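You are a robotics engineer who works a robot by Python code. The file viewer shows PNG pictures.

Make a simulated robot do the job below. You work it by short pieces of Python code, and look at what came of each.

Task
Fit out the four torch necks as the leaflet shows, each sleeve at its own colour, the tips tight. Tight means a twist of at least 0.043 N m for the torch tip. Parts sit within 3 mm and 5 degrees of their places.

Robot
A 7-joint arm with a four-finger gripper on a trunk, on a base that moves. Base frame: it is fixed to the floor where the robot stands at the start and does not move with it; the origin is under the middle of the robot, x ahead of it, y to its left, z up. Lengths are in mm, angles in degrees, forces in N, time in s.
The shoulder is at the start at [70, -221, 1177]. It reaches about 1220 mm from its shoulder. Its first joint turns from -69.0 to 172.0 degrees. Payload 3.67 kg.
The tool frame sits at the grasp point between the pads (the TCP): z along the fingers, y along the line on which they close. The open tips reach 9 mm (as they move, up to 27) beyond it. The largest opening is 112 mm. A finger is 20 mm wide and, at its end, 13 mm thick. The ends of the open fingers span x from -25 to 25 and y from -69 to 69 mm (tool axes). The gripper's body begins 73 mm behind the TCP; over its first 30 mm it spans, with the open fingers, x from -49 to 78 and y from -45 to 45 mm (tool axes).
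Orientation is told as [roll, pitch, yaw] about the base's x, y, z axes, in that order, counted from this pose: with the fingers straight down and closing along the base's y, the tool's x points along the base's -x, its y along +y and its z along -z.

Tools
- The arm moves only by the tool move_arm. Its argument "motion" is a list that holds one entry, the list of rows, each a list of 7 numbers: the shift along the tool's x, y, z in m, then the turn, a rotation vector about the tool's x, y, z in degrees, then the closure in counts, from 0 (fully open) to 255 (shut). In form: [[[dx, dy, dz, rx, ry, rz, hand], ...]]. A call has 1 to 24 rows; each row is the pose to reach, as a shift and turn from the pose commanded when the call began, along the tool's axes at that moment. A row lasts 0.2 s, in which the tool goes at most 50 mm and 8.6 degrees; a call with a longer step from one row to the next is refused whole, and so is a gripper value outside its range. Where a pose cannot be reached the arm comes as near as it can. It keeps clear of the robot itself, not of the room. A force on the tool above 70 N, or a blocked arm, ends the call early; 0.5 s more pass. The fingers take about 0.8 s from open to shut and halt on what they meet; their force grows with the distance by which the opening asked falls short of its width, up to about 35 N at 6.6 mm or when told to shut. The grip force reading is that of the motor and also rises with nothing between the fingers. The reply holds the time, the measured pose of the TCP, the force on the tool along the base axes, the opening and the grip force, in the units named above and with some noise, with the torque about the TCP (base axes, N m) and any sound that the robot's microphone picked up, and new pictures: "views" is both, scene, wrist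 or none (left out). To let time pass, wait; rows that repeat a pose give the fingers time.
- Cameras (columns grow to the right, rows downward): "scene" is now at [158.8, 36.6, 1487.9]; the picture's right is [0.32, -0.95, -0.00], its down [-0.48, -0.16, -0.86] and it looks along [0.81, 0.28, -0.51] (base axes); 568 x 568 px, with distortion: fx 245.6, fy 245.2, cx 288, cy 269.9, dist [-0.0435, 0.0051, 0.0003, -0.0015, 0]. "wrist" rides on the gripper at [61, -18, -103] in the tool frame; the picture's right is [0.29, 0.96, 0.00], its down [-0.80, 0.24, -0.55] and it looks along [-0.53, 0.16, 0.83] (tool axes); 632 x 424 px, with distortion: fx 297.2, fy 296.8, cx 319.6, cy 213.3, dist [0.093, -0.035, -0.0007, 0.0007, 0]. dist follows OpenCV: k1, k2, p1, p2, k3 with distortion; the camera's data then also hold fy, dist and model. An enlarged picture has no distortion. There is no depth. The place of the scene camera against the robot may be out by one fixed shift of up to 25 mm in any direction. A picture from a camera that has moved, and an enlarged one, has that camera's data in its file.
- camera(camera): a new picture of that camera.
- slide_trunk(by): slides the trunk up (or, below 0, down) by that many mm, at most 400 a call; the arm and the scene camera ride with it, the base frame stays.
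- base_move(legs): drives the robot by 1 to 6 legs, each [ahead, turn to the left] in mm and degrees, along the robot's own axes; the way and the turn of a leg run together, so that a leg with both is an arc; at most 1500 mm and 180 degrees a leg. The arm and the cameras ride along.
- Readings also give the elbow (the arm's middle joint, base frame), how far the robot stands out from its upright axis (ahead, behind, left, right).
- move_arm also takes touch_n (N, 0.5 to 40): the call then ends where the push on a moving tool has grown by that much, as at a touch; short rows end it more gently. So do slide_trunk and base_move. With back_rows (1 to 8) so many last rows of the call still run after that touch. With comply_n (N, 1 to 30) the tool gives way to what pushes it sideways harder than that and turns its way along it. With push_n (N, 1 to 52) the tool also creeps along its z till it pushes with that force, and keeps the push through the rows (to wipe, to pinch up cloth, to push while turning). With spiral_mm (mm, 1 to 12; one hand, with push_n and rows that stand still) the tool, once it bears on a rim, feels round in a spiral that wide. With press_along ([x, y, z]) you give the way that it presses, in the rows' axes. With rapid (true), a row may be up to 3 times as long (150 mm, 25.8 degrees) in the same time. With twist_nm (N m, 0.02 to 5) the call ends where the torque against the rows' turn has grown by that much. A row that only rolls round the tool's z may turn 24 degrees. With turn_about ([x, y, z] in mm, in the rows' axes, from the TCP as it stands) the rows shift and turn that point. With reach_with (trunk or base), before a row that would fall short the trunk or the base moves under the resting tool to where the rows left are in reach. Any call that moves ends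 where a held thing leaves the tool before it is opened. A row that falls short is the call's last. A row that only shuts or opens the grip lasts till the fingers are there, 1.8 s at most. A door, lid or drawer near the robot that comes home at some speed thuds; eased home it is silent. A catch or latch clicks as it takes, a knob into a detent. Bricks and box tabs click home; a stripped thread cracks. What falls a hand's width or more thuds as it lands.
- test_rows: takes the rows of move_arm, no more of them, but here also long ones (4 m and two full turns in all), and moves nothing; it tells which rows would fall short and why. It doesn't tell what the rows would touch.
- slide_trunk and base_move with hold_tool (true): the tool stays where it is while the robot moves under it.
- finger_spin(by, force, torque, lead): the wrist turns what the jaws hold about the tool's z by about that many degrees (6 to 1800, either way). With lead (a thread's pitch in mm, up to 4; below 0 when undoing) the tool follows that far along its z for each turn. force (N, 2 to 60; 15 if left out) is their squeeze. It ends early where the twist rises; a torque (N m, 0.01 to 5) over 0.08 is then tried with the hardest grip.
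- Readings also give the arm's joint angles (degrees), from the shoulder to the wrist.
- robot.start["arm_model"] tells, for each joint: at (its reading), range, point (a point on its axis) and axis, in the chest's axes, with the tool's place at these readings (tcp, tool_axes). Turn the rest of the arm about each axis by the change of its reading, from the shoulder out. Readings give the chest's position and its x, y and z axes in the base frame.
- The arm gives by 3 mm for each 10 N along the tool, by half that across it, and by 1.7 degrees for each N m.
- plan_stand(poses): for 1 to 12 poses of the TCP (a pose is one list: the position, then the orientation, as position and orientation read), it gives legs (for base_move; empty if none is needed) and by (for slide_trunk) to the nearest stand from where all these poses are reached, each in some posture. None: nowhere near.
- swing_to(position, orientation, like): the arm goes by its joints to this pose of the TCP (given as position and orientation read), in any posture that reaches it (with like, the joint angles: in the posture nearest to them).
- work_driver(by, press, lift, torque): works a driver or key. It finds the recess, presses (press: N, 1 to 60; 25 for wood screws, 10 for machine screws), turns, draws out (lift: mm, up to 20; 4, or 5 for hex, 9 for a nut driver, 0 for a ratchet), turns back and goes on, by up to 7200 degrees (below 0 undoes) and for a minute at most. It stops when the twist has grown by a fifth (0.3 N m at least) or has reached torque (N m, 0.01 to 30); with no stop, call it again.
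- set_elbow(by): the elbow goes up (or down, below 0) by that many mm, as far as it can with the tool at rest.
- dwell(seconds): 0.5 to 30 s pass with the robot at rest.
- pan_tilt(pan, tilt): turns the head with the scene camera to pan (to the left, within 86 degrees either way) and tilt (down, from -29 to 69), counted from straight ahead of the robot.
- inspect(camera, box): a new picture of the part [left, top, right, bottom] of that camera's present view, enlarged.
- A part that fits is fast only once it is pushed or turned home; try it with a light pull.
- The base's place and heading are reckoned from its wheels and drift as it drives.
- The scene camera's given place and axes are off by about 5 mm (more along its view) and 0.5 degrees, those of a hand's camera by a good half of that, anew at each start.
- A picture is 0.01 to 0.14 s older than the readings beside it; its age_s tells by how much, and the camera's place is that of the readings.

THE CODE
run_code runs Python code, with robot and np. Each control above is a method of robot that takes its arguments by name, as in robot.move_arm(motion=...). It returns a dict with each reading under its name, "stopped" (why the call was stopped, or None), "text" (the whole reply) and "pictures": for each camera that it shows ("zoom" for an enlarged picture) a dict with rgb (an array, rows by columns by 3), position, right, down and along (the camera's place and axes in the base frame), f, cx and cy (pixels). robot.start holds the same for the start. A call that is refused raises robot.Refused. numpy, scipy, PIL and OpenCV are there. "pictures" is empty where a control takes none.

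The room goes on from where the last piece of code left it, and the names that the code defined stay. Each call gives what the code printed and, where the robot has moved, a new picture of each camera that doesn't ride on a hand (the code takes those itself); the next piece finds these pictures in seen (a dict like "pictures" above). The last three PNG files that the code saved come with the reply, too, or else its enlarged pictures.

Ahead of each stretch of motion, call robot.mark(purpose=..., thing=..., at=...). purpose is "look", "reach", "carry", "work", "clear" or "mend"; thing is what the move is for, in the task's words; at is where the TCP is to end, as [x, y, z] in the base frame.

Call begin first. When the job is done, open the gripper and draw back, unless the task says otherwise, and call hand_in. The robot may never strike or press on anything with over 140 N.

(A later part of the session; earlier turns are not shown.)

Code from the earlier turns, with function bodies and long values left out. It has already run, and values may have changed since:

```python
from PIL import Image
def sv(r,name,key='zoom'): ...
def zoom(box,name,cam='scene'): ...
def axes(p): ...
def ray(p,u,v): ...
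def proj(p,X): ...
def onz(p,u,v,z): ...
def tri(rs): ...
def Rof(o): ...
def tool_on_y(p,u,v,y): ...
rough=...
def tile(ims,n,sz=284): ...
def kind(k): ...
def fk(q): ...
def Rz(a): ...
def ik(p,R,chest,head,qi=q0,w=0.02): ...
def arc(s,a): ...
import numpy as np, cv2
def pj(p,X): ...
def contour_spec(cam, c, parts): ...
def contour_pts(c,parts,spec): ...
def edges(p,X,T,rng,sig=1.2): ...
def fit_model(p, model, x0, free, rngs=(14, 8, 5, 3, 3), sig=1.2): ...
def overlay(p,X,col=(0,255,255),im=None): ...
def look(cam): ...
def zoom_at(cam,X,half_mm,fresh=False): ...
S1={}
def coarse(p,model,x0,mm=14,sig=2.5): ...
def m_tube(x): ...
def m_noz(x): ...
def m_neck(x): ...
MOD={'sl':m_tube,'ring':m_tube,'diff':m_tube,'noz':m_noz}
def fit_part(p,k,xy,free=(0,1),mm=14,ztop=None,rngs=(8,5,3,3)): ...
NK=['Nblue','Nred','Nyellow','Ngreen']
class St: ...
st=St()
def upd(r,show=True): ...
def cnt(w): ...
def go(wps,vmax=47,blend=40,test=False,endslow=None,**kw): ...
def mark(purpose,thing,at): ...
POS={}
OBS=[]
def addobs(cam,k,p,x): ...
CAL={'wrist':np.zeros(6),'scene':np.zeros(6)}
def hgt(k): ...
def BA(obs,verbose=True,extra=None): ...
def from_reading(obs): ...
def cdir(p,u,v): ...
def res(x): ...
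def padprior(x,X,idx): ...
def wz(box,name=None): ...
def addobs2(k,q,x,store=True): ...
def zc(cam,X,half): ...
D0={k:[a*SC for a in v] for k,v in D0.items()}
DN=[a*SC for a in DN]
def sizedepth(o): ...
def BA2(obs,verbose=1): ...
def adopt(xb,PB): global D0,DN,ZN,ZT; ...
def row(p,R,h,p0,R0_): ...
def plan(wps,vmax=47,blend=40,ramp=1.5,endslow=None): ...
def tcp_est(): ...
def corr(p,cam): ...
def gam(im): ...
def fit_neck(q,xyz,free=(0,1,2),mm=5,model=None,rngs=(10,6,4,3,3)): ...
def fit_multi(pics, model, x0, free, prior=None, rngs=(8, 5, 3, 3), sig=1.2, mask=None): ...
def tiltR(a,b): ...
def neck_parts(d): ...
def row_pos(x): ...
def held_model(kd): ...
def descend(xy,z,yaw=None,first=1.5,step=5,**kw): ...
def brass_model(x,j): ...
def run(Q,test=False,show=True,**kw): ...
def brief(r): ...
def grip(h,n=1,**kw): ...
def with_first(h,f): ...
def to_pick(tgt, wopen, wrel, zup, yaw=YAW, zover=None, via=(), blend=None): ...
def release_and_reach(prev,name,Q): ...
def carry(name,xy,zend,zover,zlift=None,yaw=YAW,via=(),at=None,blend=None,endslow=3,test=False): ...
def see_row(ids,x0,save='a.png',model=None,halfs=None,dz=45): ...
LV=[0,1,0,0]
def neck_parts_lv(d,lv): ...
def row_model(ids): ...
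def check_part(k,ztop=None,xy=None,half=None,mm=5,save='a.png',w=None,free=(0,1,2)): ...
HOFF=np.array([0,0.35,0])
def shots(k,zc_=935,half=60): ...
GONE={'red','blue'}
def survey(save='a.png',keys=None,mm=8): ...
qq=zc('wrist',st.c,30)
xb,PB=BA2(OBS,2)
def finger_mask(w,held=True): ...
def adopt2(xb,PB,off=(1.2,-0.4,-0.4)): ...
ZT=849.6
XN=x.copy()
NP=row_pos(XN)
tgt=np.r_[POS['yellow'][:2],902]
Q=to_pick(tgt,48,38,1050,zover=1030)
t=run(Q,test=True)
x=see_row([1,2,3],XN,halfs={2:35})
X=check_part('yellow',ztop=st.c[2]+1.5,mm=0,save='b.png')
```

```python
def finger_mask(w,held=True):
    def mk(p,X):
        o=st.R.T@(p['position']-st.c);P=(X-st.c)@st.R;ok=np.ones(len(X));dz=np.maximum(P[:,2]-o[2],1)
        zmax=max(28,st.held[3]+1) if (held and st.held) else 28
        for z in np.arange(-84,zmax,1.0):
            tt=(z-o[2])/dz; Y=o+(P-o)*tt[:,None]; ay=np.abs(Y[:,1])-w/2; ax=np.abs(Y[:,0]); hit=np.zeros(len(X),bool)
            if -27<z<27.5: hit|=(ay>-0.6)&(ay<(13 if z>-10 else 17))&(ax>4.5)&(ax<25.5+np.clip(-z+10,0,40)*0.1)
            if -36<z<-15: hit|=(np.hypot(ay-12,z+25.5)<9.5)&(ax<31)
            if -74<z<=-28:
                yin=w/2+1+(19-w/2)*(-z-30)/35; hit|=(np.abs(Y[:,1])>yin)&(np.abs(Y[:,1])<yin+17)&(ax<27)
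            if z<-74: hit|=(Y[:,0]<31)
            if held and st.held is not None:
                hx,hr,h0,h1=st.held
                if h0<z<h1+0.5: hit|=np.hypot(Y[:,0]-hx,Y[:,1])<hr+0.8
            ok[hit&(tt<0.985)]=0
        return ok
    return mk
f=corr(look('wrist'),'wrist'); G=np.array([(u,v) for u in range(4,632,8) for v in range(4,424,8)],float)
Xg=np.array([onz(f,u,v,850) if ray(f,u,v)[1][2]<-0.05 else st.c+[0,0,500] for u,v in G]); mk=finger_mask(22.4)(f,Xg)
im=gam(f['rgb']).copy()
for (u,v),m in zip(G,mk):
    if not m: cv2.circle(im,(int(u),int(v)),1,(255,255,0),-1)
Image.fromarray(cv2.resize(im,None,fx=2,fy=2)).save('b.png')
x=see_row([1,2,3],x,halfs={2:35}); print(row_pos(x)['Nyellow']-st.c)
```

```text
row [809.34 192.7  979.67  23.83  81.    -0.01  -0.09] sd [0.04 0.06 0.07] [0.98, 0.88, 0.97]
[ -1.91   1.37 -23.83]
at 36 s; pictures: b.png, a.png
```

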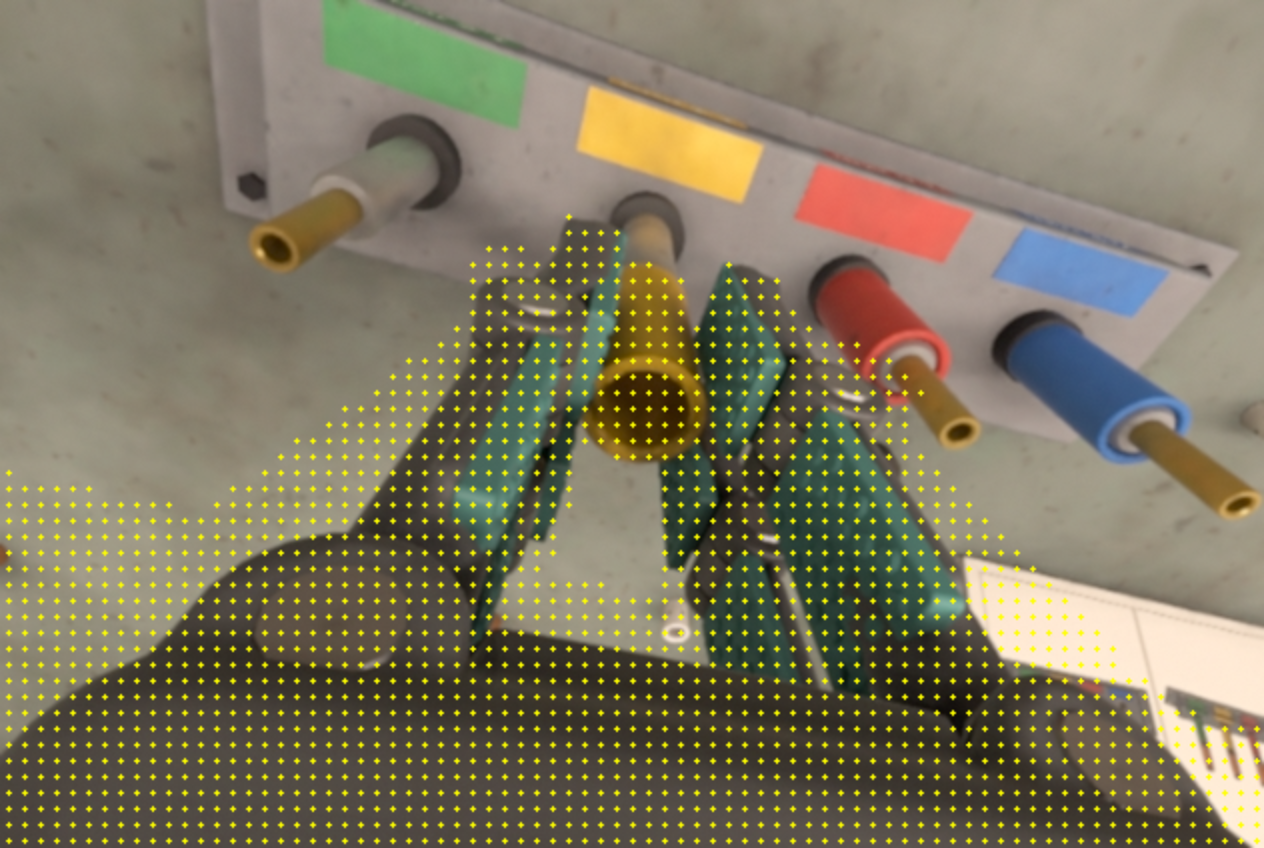

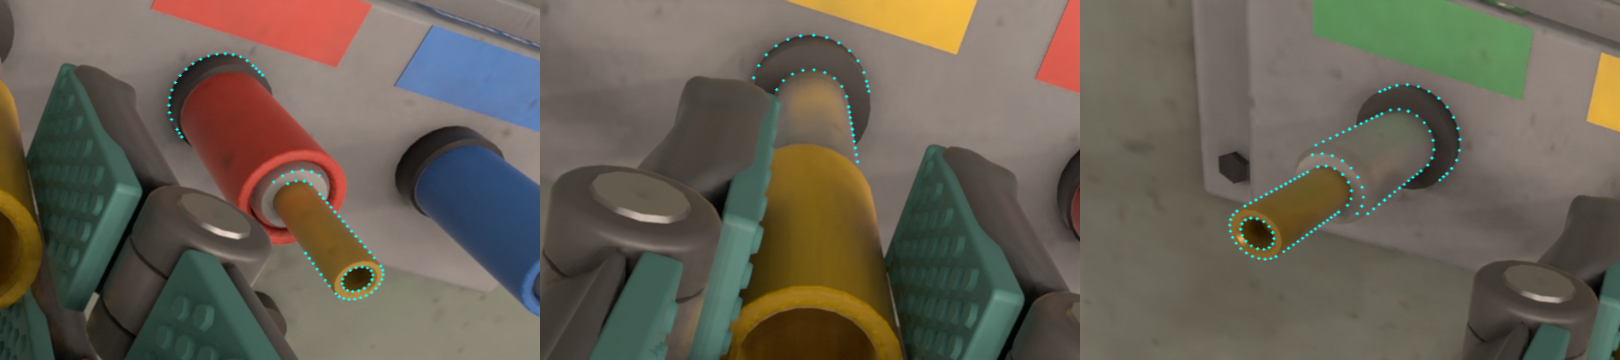

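```python
xy=(row_pos(x)['Nyellow']-st.R@HOFF)[:2]
r=descend(xy,943.2,touch_n=10,first=1.5)
LV[2]=1
shots('Nyellow')
st.held=None
x=see_row([1,2,3],x,halfs={2:25,1:52,3:52},dz=30); print(row_pos(x)['Nyellow']-st.c)
o=survey('c.png')
```

```text
t 39.1 p [841.9, 119.7, 945.6] o [0.0, 0.3, 23.7] F [-0.7, -0.3, 6.7] T [0.01, 0.14, -0.02] w 22.4 ff 33.1 q [153  42   4 127 -66 -44  55] trunk 214.0 | stop: None
  cmd [842.21 118.29 943.2 ] read-cmd [-0.31  1.41  2.4 ] cam-cmd [-0.33  1.25  2.19]
row [810.14 192.96 979.26  23.75  81.    -0.15  -0.02] sd [0.05 0.04 0.07] [0.91, 0.88, 0.97]
[ 0.55  0.53 36.06]
at 39 s; pictures: scene, b.png, a.png
```

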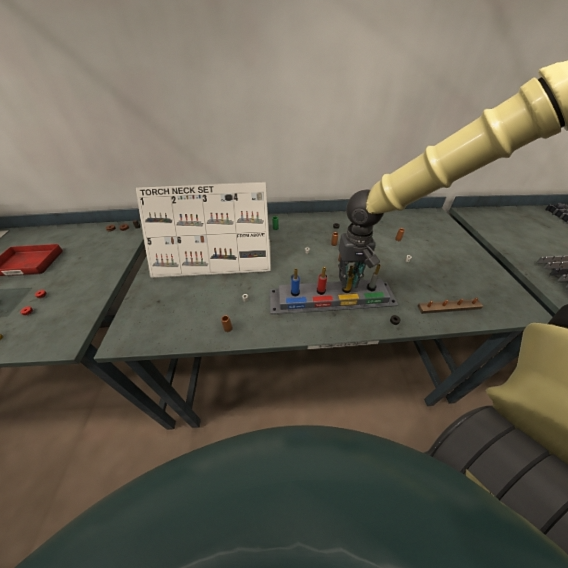

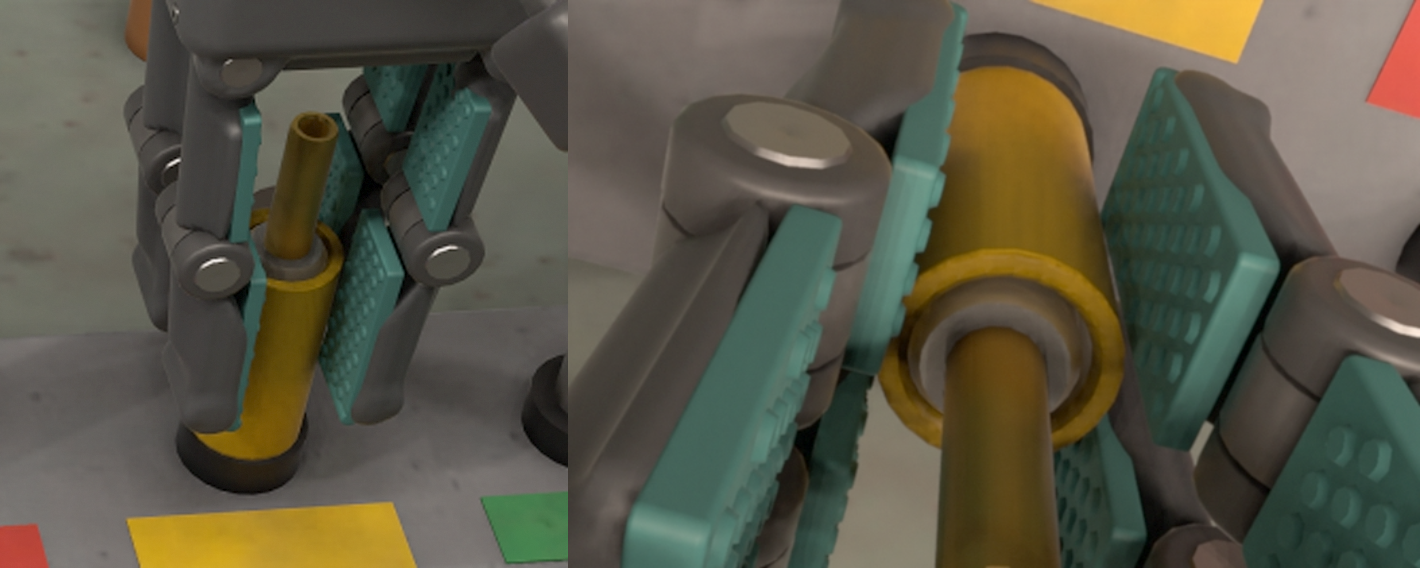

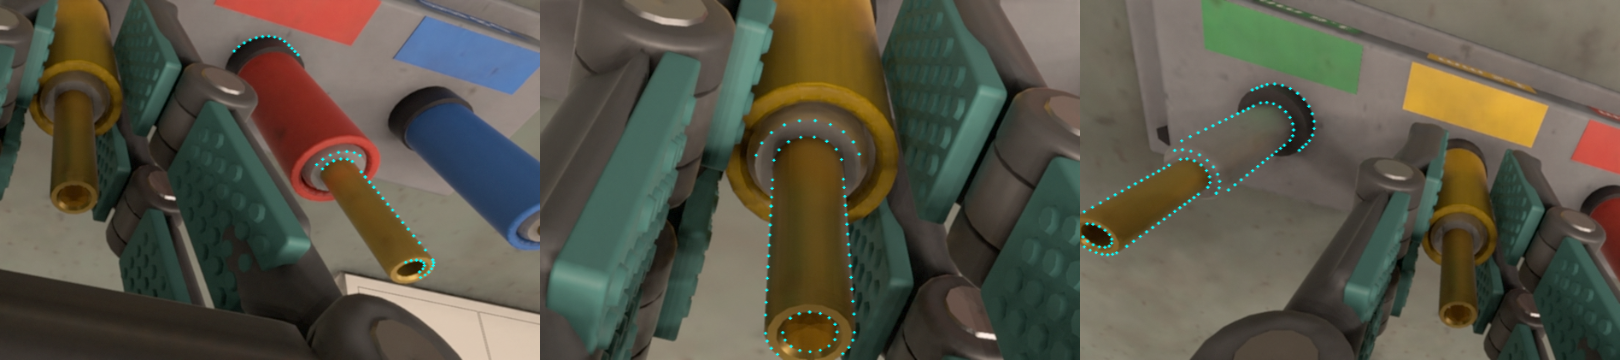

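```python
YAW=23.7
f_=np.array([np.cos(np.radians(YAW)),np.sin(np.radians(YAW)),0]); l_=np.array([-f_[1],f_[0],0])
def B(f,l,z): return f*f_+l*l_+[0,0,z]
def fl(p): return np.array([p@f_,p@l_,p[2]])
sc=corr(look('scene'),'scene')
bl=onz(sc,149.5,277,ZT);br=onz(sc,270.5,270,ZT); print(fl(bl),fl(br))
for uv in [(136.5,188),(266.5,182)]:
    for z in [1090,1110,1130]: print(uv,fl(onz(sc,*uv,z)))
s=robot.inspect(camera='scene',box=[235,175,335,275])['pictures']['zoom']; Image.fromarray(gam(s['rgb'])).save('a.png')
print('green',fl(POS['green']))
tgt=np.r_[POS['green'][:2],902]
Q=to_pick(tgt,48,38,1048,zover=1000,via=[B(1150,-115,1035)]); print(np.array([fl(q[:3]) for q in Q])); t=run(Q,test=True)
ch=np.array(st.r['chest position']);qi=np.array(st.r['joint angles'])
for q in Q[2::3].tolist()+[Q[-1].tolist()]:
    qi,e,el=ik(q[:3],Rof(q[3:6]),ch,39.1,qi); print(qi.round(0),fl(el).round(0))
```

```text
[959.76 430.25 849.6 ] [961.98   4.5  849.6 ]
(136.5, 188) [1153.46  446.85 1090.  ]
(136.5, 188) [1108.62  422.22 1110.  ]
(136.5, 188) [1063.77  397.59 1130.  ]
(266.5, 182) [1156.82    1.56 1090.  ]
(266.5, 182) [1111.8     1.04 1110.  ]
(266.5, 182) [1066.77    0.51 1130.  ]
green [1221.96  -25.68  902.88]
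[[ 818.73 -230.21  943.2 ]
 [ 818.73 -230.21  958.35]
 [ 818.73 -230.21 1003.79]
 [ 833.29 -225.15 1043.46]
 [ 875.76 -210.37 1045.76]
 [ 918.65 -195.46 1044.08]
 [ 961.54 -180.54 1042.4 ]
 [1004.43 -165.63 1040.71]
 [1047.32 -150.71 1039.03]
 [1090.21 -135.79 1037.35]
 [1131.43 -117.29 1033.64]
 [1167.14  -90.69 1025.15]
 [1195.83  -58.11 1012.03]
 [1216.75  -32.14  982.5 ]
 [1221.96  -25.68  938.35]
 [1221.96  -25.68  911.09]
 [1221.96  -25.68  902.  ]]
test: every row is in reach
[160.  45.   5. 127. -62. -51.  53.] [ 560. -516. 1514.]
[151.  41.  15. 112. -54. -57.  46.] [ 610. -472. 1510.]
[137.  35.  23.  92. -48. -61.  38.] [ 692. -396. 1473.]
[123.  26.  30.  68. -42. -67.  31.] [ 765. -301. 1407.]
[109.  18.  33.  51. -40. -68.  28.] [ 809. -218. 1315.]
[107.  18.  32.  51. -40. -66.  28.] [ 814. -215. 1295.]
at 39 s; pictures: scene, a.png
```

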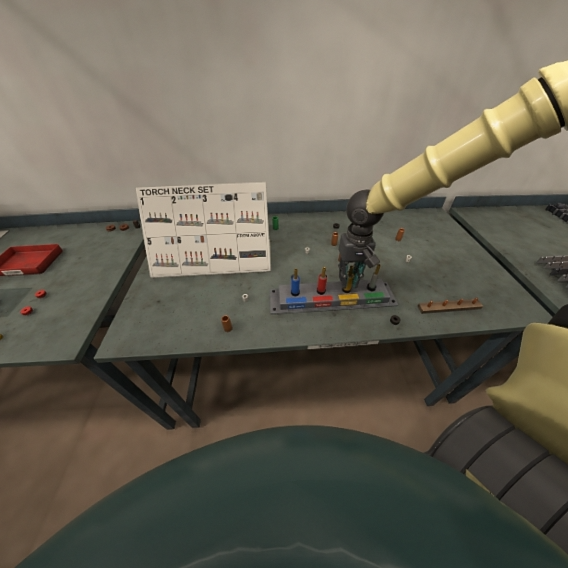

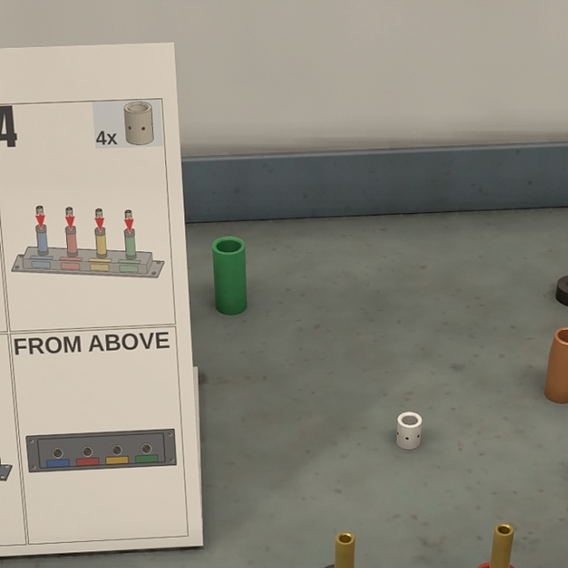

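```python
Q=to_pick(tgt,48,38,1048,yaw=45,zover=990,via=[np.r_[B(1160,-125,1030),45]]); t=run(Q,test=True)
if 'every row' in t:
    st.held=None
    release_and_reach('yellow sleeve','green sleeve',Q)
    X=check_part('green',mm=7)
    o=survey('c.png')
```

```text
test: every row is in reach
t 40.1 p [842.4, 120.1, 945.2] o [0.1, 0.3, 23.7] F [0.1, -0.1, 0.5] T [0.04, 0.0, -0.02] w 38.2 ff 0.0 q [153  42   4 127 -66 -44  55] trunk 215.0 | stop: None mean force: [0.08, 0.05, 0.47]
t 43.8 p [1128.8, 468.3, 900.0] o [-0.1, 0.4, 44.8] F [-0.3, 0.4, 0.3] T [-0.03, 0.0, 0.0] w 47.5 ff 0.1 q [106  19  35  50 -43 -67   8] trunk 215.0 | stop: None
  cmd [1129.22  467.65  902.  ] read-cmd [-0.42  0.65 -2.  ] cam-cmd [-0.83 -0.17 -0.85]
green [1133.11  471.86  903.78] tilt [0. 0.] sd [0.06 0.1  0.19] good 0.86 tool [-5.71  0.24 -1.82] bottom z 850.16
green [1133.01  471.62  904.46] d [3.79 3.97 1.58] good 0.94
at 44 s; pictures: scene, a.png, c.png
```

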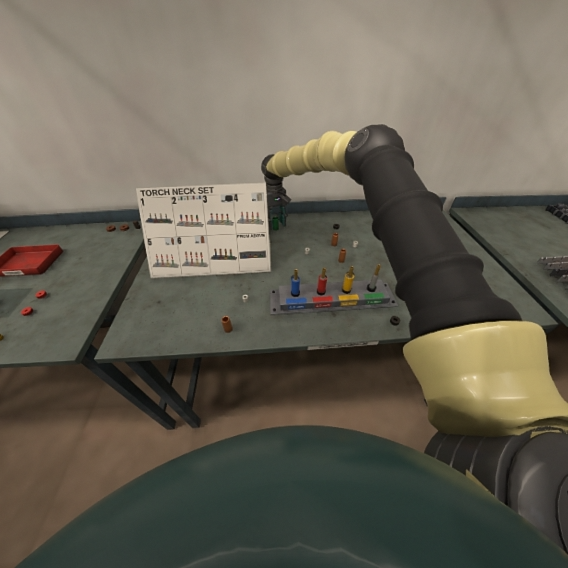

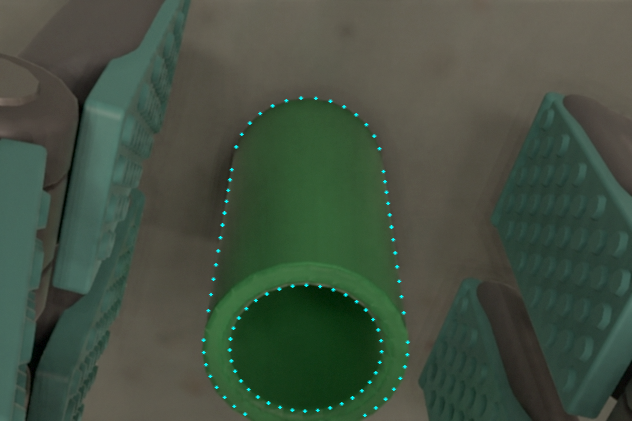

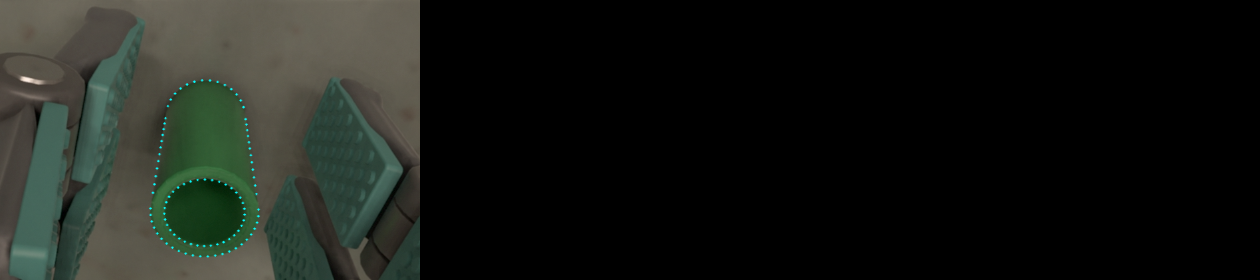

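```python
def shift_and_grip(xy,wmid,h,z=None):
    z=st.c[2] if z is None else z
    Q=np.array([np.r_[xy,z,st.co,cnt(wmid)],np.r_[xy,z,st.co,h]])
    return run(Q)
mark('reach','green sleeve',np.r_[X[:2],902])
shift_and_grip(X[:2],36,cnt(16)); GONE.add('green')
Xg=check_part('green',ztop=X[2],mm=0,save='c.png')
xb,PB=BA2(OBS,1); adopt2(xb,PB)
XN[:3]=[810.6,192.0,980.6]; NP=row_pos(XN)
carry('green sleeve',NP['Ngreen'][:2],1003,1066,zlift=985,via=[np.r_[B(1160,-125,1030),45]],at=np.r_[NP['Ngreen'][:2],945],blend=[50,60,22])
st.held=(0,12.4,-3,52)
x=see_row([1,2,3],XN,halfs={3:35,1:55}); x=see_row([1,2,3],x,halfs={3:35,1:55}); print(row_pos(x)['Ngreen']-st.c)
X=check_part('green',ztop=st.c[2]+1.8,mm=0,save='b.png')
```

```text
t 44.8 p [1132.5, 471.4, 900.0] o [0.0, 0.4, 44.8] F [-0.7, -0.7, 0.0] T [0.02, -0.02, 0.01] w 24.4 ff 34.2 q [105  18  35  48 -42 -68   7] trunk 215.0 | stop: None
  cmd [1133.11  471.86  902.  ] read-cmd [-0.61 -0.46 -2.  ] cam-cmd [-0.65  0.95 -1.82]
green [1133.88  471.9   902.78] tilt [0. 0.] sd [0.09 0.2  0.35] good 0.61 tool [-0.56 -0.52 -0.79] bottom z 849.17
wrist [-0.17 -0.03  1.62  0.03  0.25  0.06] sd [0.4  0.4  0.89 0.15 0.11 0.12]
scene [ 0.47  9.95 -1.74  0.37 -0.21 -0.15]
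ZT,ZN,scale [849.76 982.49  -0.44] [1.02 1.01 0.27] cost 12.6
test: every row is in reach
t 50.0 p [876.0, 45.1, 1004.1] o [-0.3, 0.3, 23.6] F [0.8, -0.4, 0.1] T [0.01, -0.02, -0.03] w 23.9 ff 33.4 q [165  35 -12 125 -49 -41  33] trunk 215.0 | stop: None
  cmd [ 875.77   43.69 1003.  ] read-cmd [0.23 1.41 1.1 ] cam-cmd [0.91 0.68 1.49]
row [809.09 193.87 980.23  23.7   81.    -0.05  -0.03] sd [0.03 0.08 0.1 ] [0.94, 0.98, 0.94]
row [809.08 193.88 980.19  23.71  81.    -0.05  -0.03] sd [0.03 0.08 0.1 ] [0.94, 0.98, 0.94]
[ -1.54   1.87 -22.81]
green [ 877.01   43.87 1003.77] tilt [0. 0.] sd [0.14 0.15 0.32] good 0.67 tool [-1.21 -0.33 -0.77] bottom z 950.16
at 50 s; pictures: scene, c.png, a.png, b.png
```

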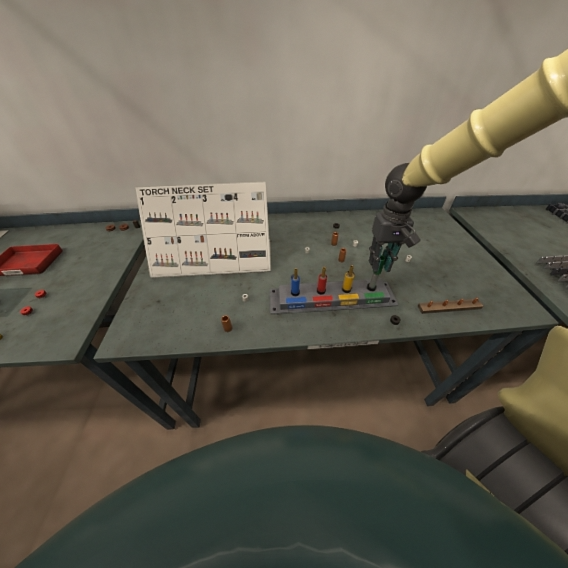

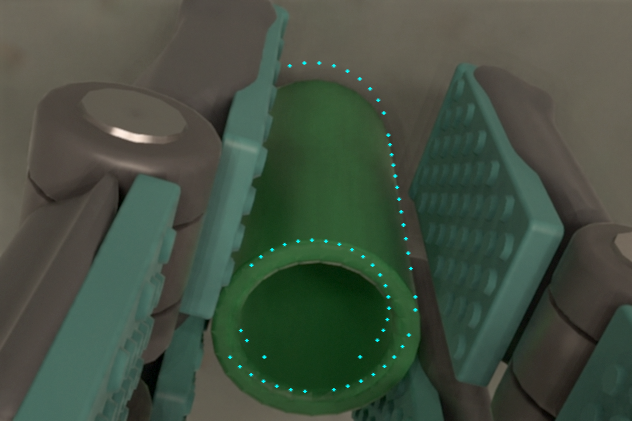

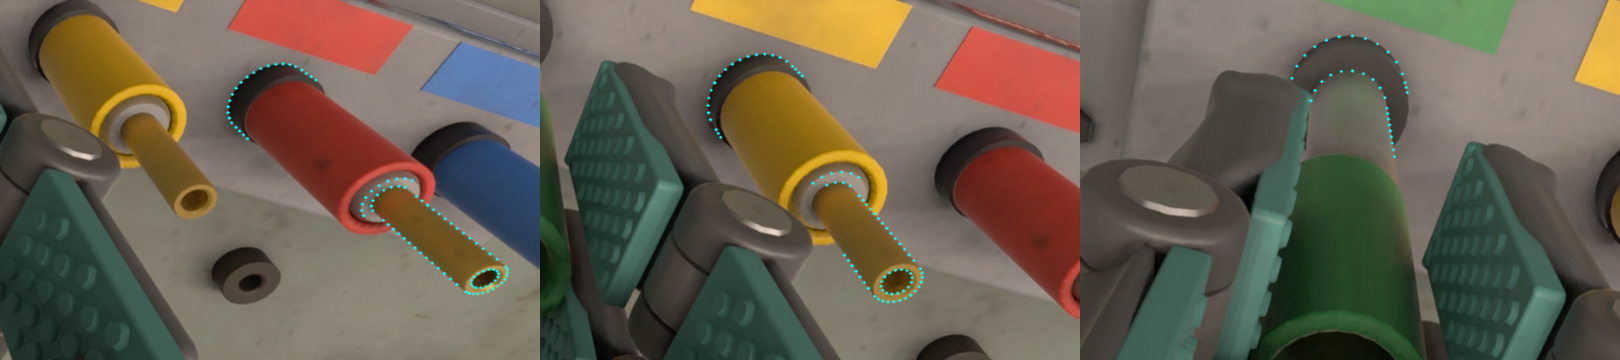

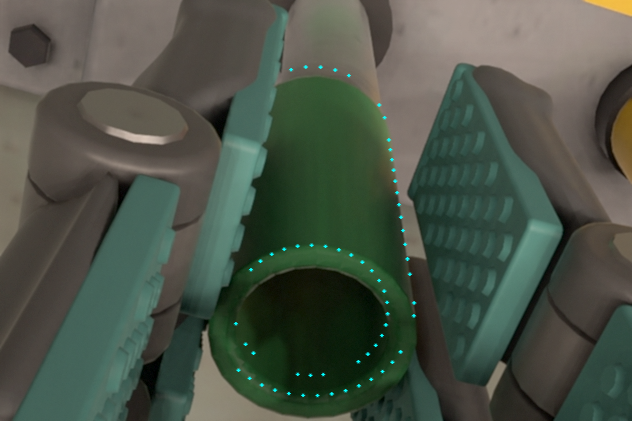

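```python
q=zc('wrist',st.c-st.R@[3,0,0]-[0,0,18],30)
for free in ([0,1,2],[0,1,2,3,4],[0,1,3,4]):
    x0=np.r_[st.c+st.R@[-3.5,0.2,-1.8],0,0,D0['sl']]
    xh,info,sd=fit_multi([q],held_model('sl'),x0,free,mask=finger_mask(24,False),rngs=(10,6,4,3,3))
    top=st.R.T@(xh[:3]-st.c);bot=st.R.T@(xh[:3]+tiltR(*xh[3:5])@[0,0,-53.6]-st.c); print('top',top,'bot',bot,xh[3:5],sd[:5],info[0]['good'])
Image.fromarray(gam(overlay(q,info[0]['X'][info[0]['w']>0.2]))).save('a.png')
s=zc('scene',st.c-[0,0,50],62); Image.fromarray(gam(s['rgb'])).save('b.png')
```

```text
top [-2.48  0.26 -3.67] bot [-2.76  0.54 49.93] [0. 0.] [0.12 0.11 0.23 0.   0.  ] 0.81
top [-2.38  0.14 -3.88] bot [-1.85  0.36 49.72] [-0.41  0.76] [0.11 0.1  0.21 0.12 0.1 ] 0.87
top [-3.49  0.51 -1.8 ] bot [-2.52  0.78 51.79] [-0.55  1.22] [0.05 0.05 0.   0.12 0.09] 0.64
at 50 s; pictures: a.png, b.png
```

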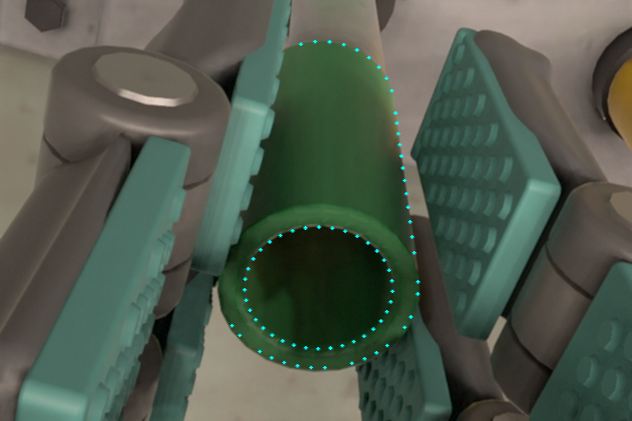

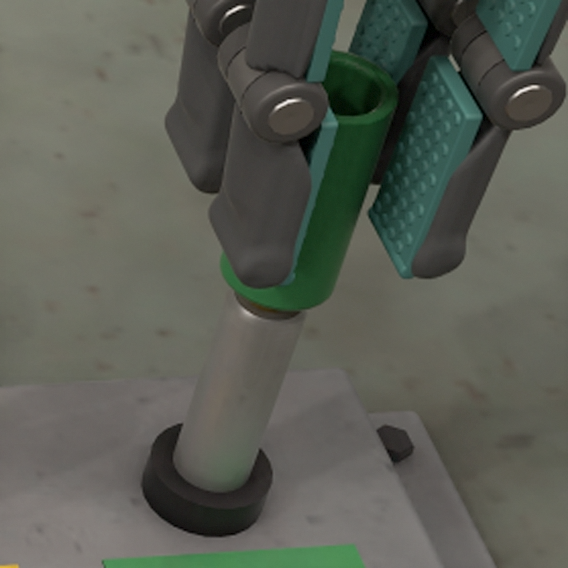

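```python
xy=(row_pos(x)['Ngreen']-st.R@np.array([-2.1,0.4,0]))[:2]; print(xy-st.c[:2])
def descend(xy,z,yaw=None,first=1.5,step=5,settle=0,**kw):
    o=st.co.copy() if yaw is None else np.array([0,0,yaw])
    z0=st.c[2]-first; n=max(1,int(np.ceil((z0-z)/step)))
    Q=[np.r_[xy,z0,o,st.hand]]+[np.r_[xy,z0-0.7*(i+1),o,st.hand] for i in range(settle)]
    z0-=0.7*settle
    Q+=[np.r_[xy,zz,o,st.hand] for zz in np.linspace(z0,z,n+1)[1:]]
    return run(np.array(Q),**kw)
r=descend(xy,941.8,touch_n=9,first=1.5,settle=1)
LV[3]=1
shots('Ngreen')
st.held=None
x=see_row([1,2,3],x,halfs={3:25,1:55,2:52},dz=30); print(row_pos(x)['Ngreen']-st.c)
o=survey('c.png')
```

```text
[-3.3   0.66]
t 53.6 p [871.7, 44.3, 944.9] o [-0.2, 0.3, 23.6] F [0.5, -1.4, -0.5] T [0.01, -0.04, 0.01] w 23.9 ff 34.1 q [158  34 -12 126 -52 -34  36] trunk 215.0 | stop: stopped in row 14: the force on the tool changed by as much as was asked; the commanded pose now lies on the row's line, as far along as the tool got
  cmd [872.46  44.35 944.46] read-cmd [-0.76 -0.05  0.44] cam-cmd [-1.26 -0.02 -0.44]
row [810.2  193.97 981.57  23.67  81.     0.09  -0.05] sd [0.12 0.06 0.09] [0.94, 1.0, 0.76]
[ 2.78  1.25 37.11]
at 54 s; pictures: scene, b.png, a.png
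```

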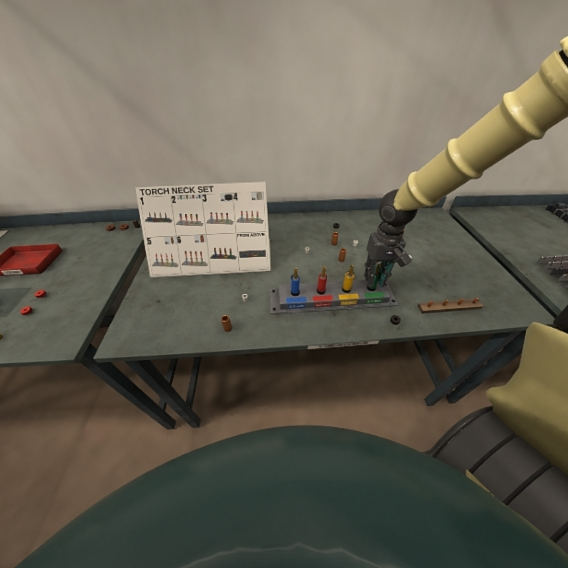

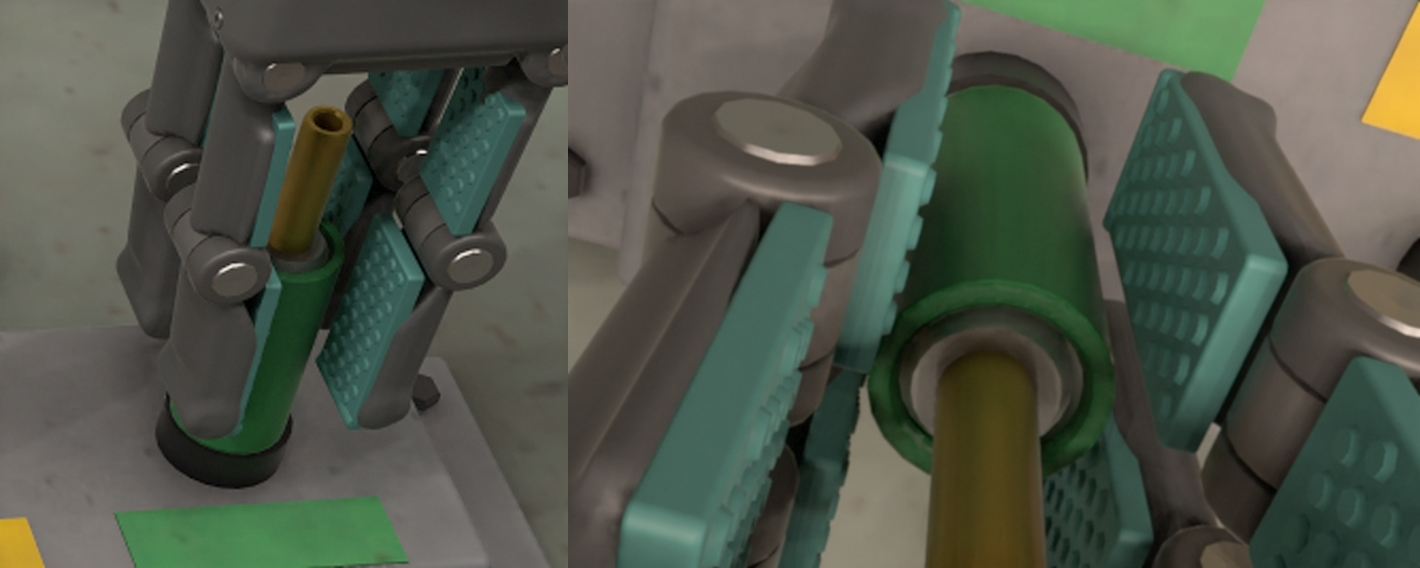

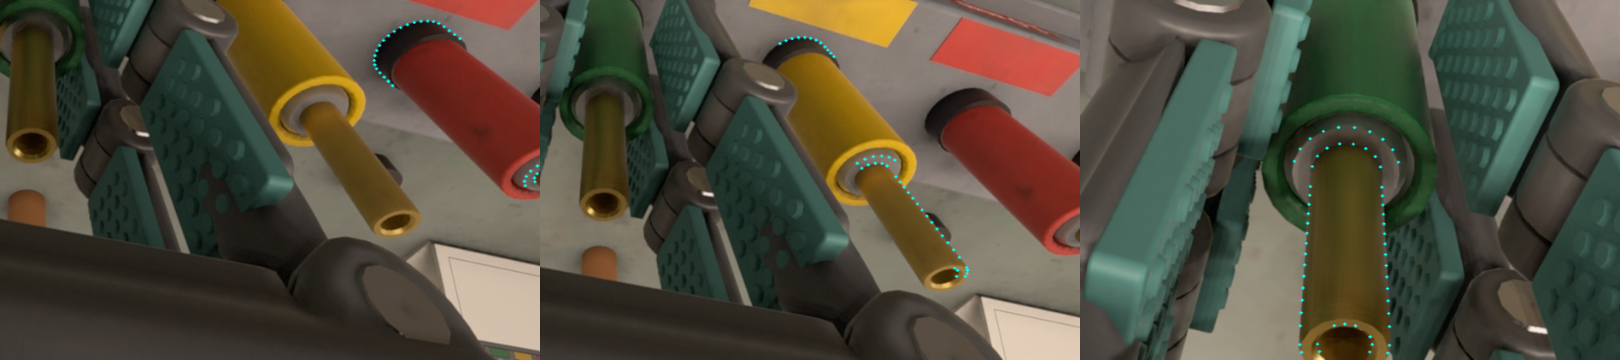

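```python
POS['ringC']=np.array([866.8,293.3,861.]); 
o,d=ray(corr(S1['ringD'],'scene'),284,284)
ims=[]
for k in ('ringC','ringD'):
    q=corr(S1[k],'scene'); 
    x0=coarse(q,MOD['ring'],np.r_[POS[k][:2],ZT+11.3,D0['ring']],14)
    xx,info,sd=fit_multi([q],held_model('ring'),np.r_[x0[:3],0,0,D0['ring']],[0,1],rngs=(4,3,3)); print(k,xx[:3],fl(xx[:3]),info[0]['good']); ims.append(gam(overlay(q,info[0]['X'])))
    POS[k]=xx[:3].copy(); addobs2(k,q,np.r_[xx[:3],D0['ring']])
Image.fromarray(np.hstack(ims)).save('a.png')
q=zc('scene',B(830,-70,880),110); im=gam(q['rgb']).copy()
for f0,col in [(850,(255,0,0)),(860,(0,255,0)),(870,(0,0,255))]:
    im=overlay(q,np.array([B(f0,l,882) for l in np.arange(-20,-180,-5)]),col,im)
    im=overlay(q,np.array([B(f0,l,854) for l in np.arange(10,-20,-2)]),col,im)
Image.fromarray(cv2.resize(im,None,fx=2,fy=2)).save('b.png')
for k in rough: print(k,fl(POS[k]))
```

```text
ringC [865.29 295.51 860.9 ] [911.09 -77.22 860.9 ] 0.86
ringD [945.31 118.32 860.9 ] [ 913.15 -271.62  860.9 ] 0.81
blue [773.73 429.63 902.88]
red [750.07 249.82 903.13]
nozC [728.72 131.88 899.72]
diffC [831.66  86.45 868.36]
yellow [ 713.89 -102.4   902.98]
ringA [ 715.8  -356.67  860.65]
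green [1226.79  -24.28  902.94]
ringB [1218.11 -291.01  860.64]
nozB [1096.64 -255.14  900.1 ]
nozA [ 996.34 -261.32  900.1 ]
diffA [1052.58 -139.58  868.02]
diffB [1081.38 -337.54  868.02]
nozD [1107.64 -530.26  900.1 ]
diffD [ 975.89 -512.48  868.02]
ringC [911.09 -77.22 860.9 ]
ringD [ 913.15 -271.62  860.9 ]
at 54 s; pictures: a.png, b.png
```

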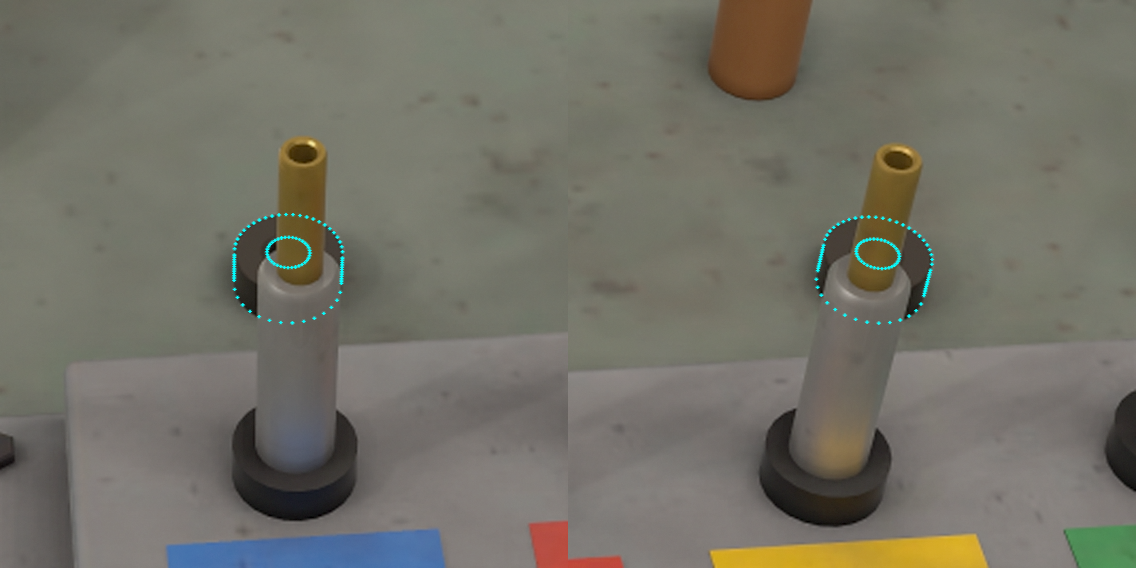

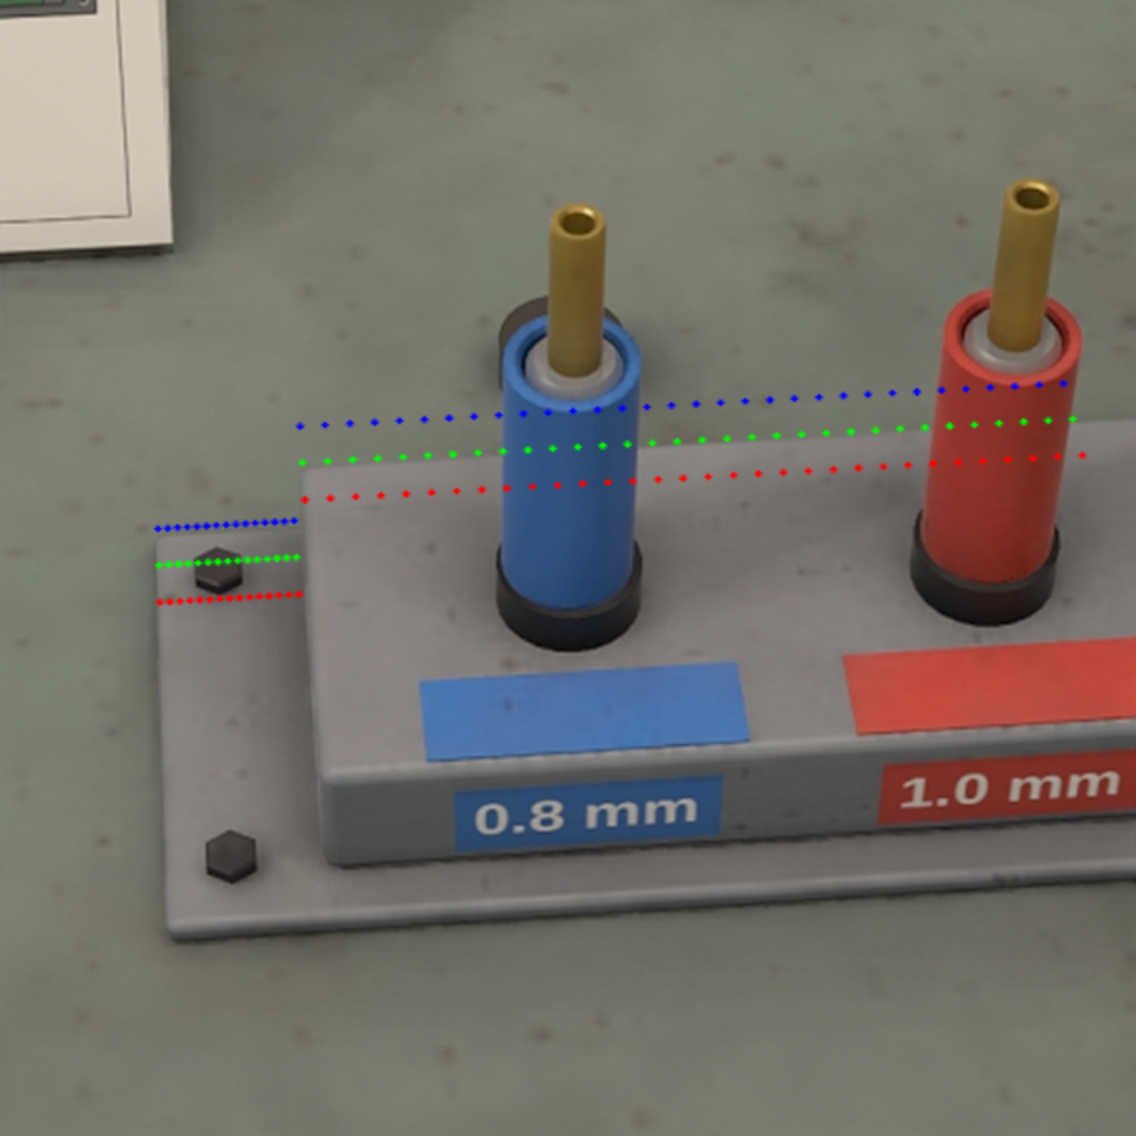

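```python
tgt=np.r_[POS['ringA'][:2],893]
Q=to_pick(tgt,44,38,1046,zover=1020); t=run(Q,test=True)
if 'every row' in t:
    st.held=None
    release_and_reach('green sleeve','black ring',Q)
    X=check_part('ringA',mm=7)
    s=zc('scene',st.c-[0,0,30],45); Image.fromarray(gam(s['rgb'])).save('b.png')
    w=look('wrist'); Image.fromarray(gam(w['rgb'])).save('c.png')
```

```text
test: every row is in reach
t 54.2 p [871.8, 45.5, 944.7] o [-0.2, 0.3, 23.6] F [-0.7, 0.2, -0.4] T [0.02, -0.03, 0.02] w 38.0 ff 0.1 q [158  34 -12 126 -52 -33  36] trunk 215.0 | stop: None mean force: [0.4, -0.74, 0.14]
t 56.7 p [799.5, -39.4, 893.5] o [-0.2, 0.2, 23.5] F [0.2, -0.9, 0.7] T [0.01, 0.0, 0.01] w 43.9 ff 0.1 q [153  24 -29 137 -33 -11  12] trunk 215.0 | stop: None
  cmd [798.8  -38.88 893.  ] read-cmd [ 0.7  -0.52  0.5 ] cam-cmd [-1.06 -0.51  2.23]
ringA [798.37 -37.89 859.4 ] tilt [0. 0.] sd [0.06 0.05 0.17] good 0.66 tool [-0.12  1.2  33.6 ] bottom z 848.12
at 57 s; pictures: scene, a.png, b.png, c.png
```

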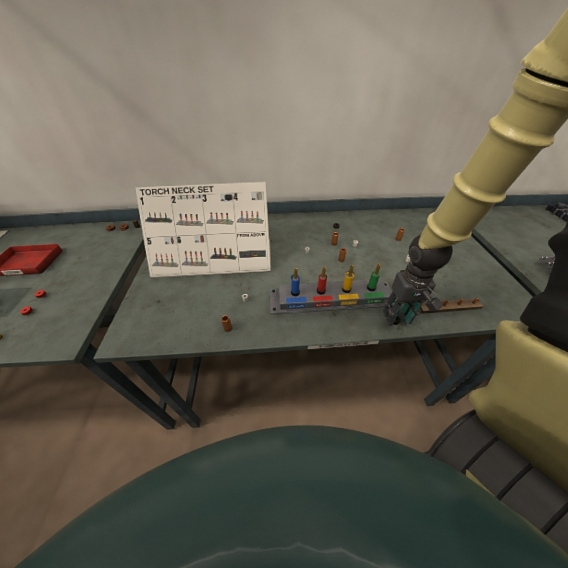

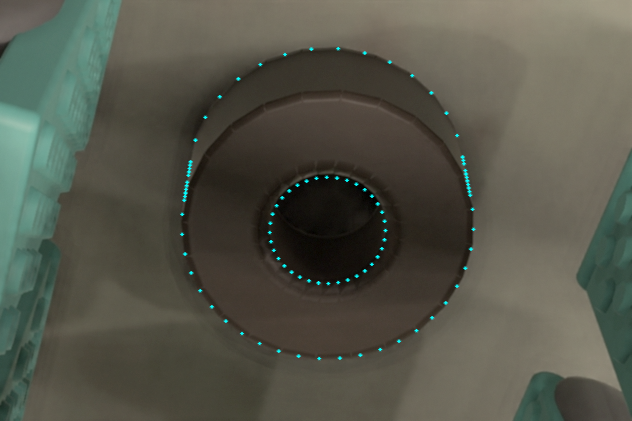

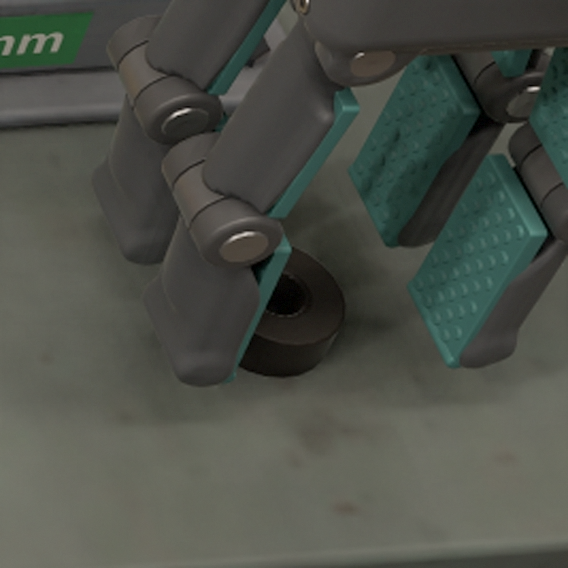

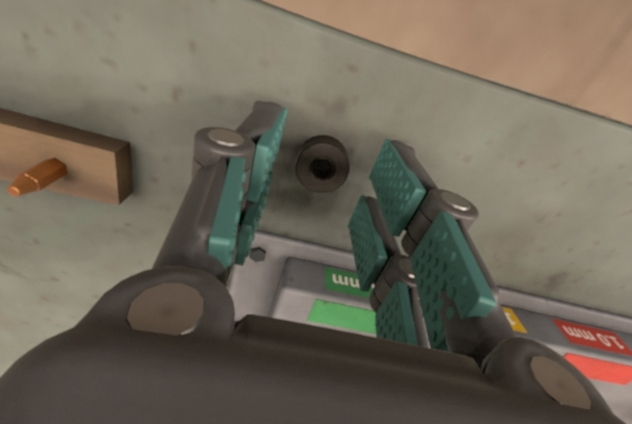

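```python
TP0=corr(robot.inspect(camera='wrist',box=[0,100,150,220])['pictures']['zoom'],'wrist'); Image.fromarray(gam(TP0['rgb'])).save('b.png')
addobs2('ringA',zc('wrist',X,20),np.r_[X,D0['ring']])
def final_down(xy,z,w):
    Q=plan([(np.r_[xy,st.c[2]-0.45*(st.c[2]-z)],st.co,cnt(w)),(np.r_[xy,z],st.co,cnt(w))],vmax=12,blend=4,ramp=1)
    return run(Q)
mark('reach','black ring',np.r_[X[:2],X[2]-11.3+29])
final_down(X[:2],X[2]-11.3+29,38)
X2=check_part('ringA',ztop=X[2],mm=2,save=None)
grip(cnt(18))
X3=check_part('ringA',ztop=X2[2],mm=2)
s=zc('scene',st.c-[0,0,22],40); Image.fromarray(gam(s['rgb'])).save('c.png')
```

```text
t 57.5 p [796.4, -38.3, 876.0] o [-0.2, 0.2, 23.5] F [0.8, 0.0, 0.2] T [-0.01, 0.0, 0.0] w 38.1 ff 0.0 q [151  24 -28 136 -33  -8  13] trunk 215.0 | stop: None
  cmd [798.37 -37.89 877.1 ] read-cmd [-1.97 -0.41 -1.1 ] cam-cmd [-0.73  0.    0.53]
ringA [798.59 -38.55 860.16] tilt [0. 0.] sd [0.06 0.06 0.16] good 0.64 tool [-0.   -0.64 16.94] bottom z 848.88
t 58.0 p [796.7, -38.5, 876.2] o [-0.1, 0.2, 23.5] F [0.6, -0.3, 0.9] T [0.03, -0.01, 0.03] w 24.7 ff 20.7 q [151  24 -28 136 -33  -8  13] trunk 215.0 | stop: None mean force: [-0.24, -0.16, 0.94]
ringA [798.19 -37.66 860.09] tilt [0. 0.] sd [0.1  0.11 0.26] good 0.63 tool [ 0.01  0.31 17.01] bottom z 848.81
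at 58 s; pictures: scene, b.png, a.png, c.png
```

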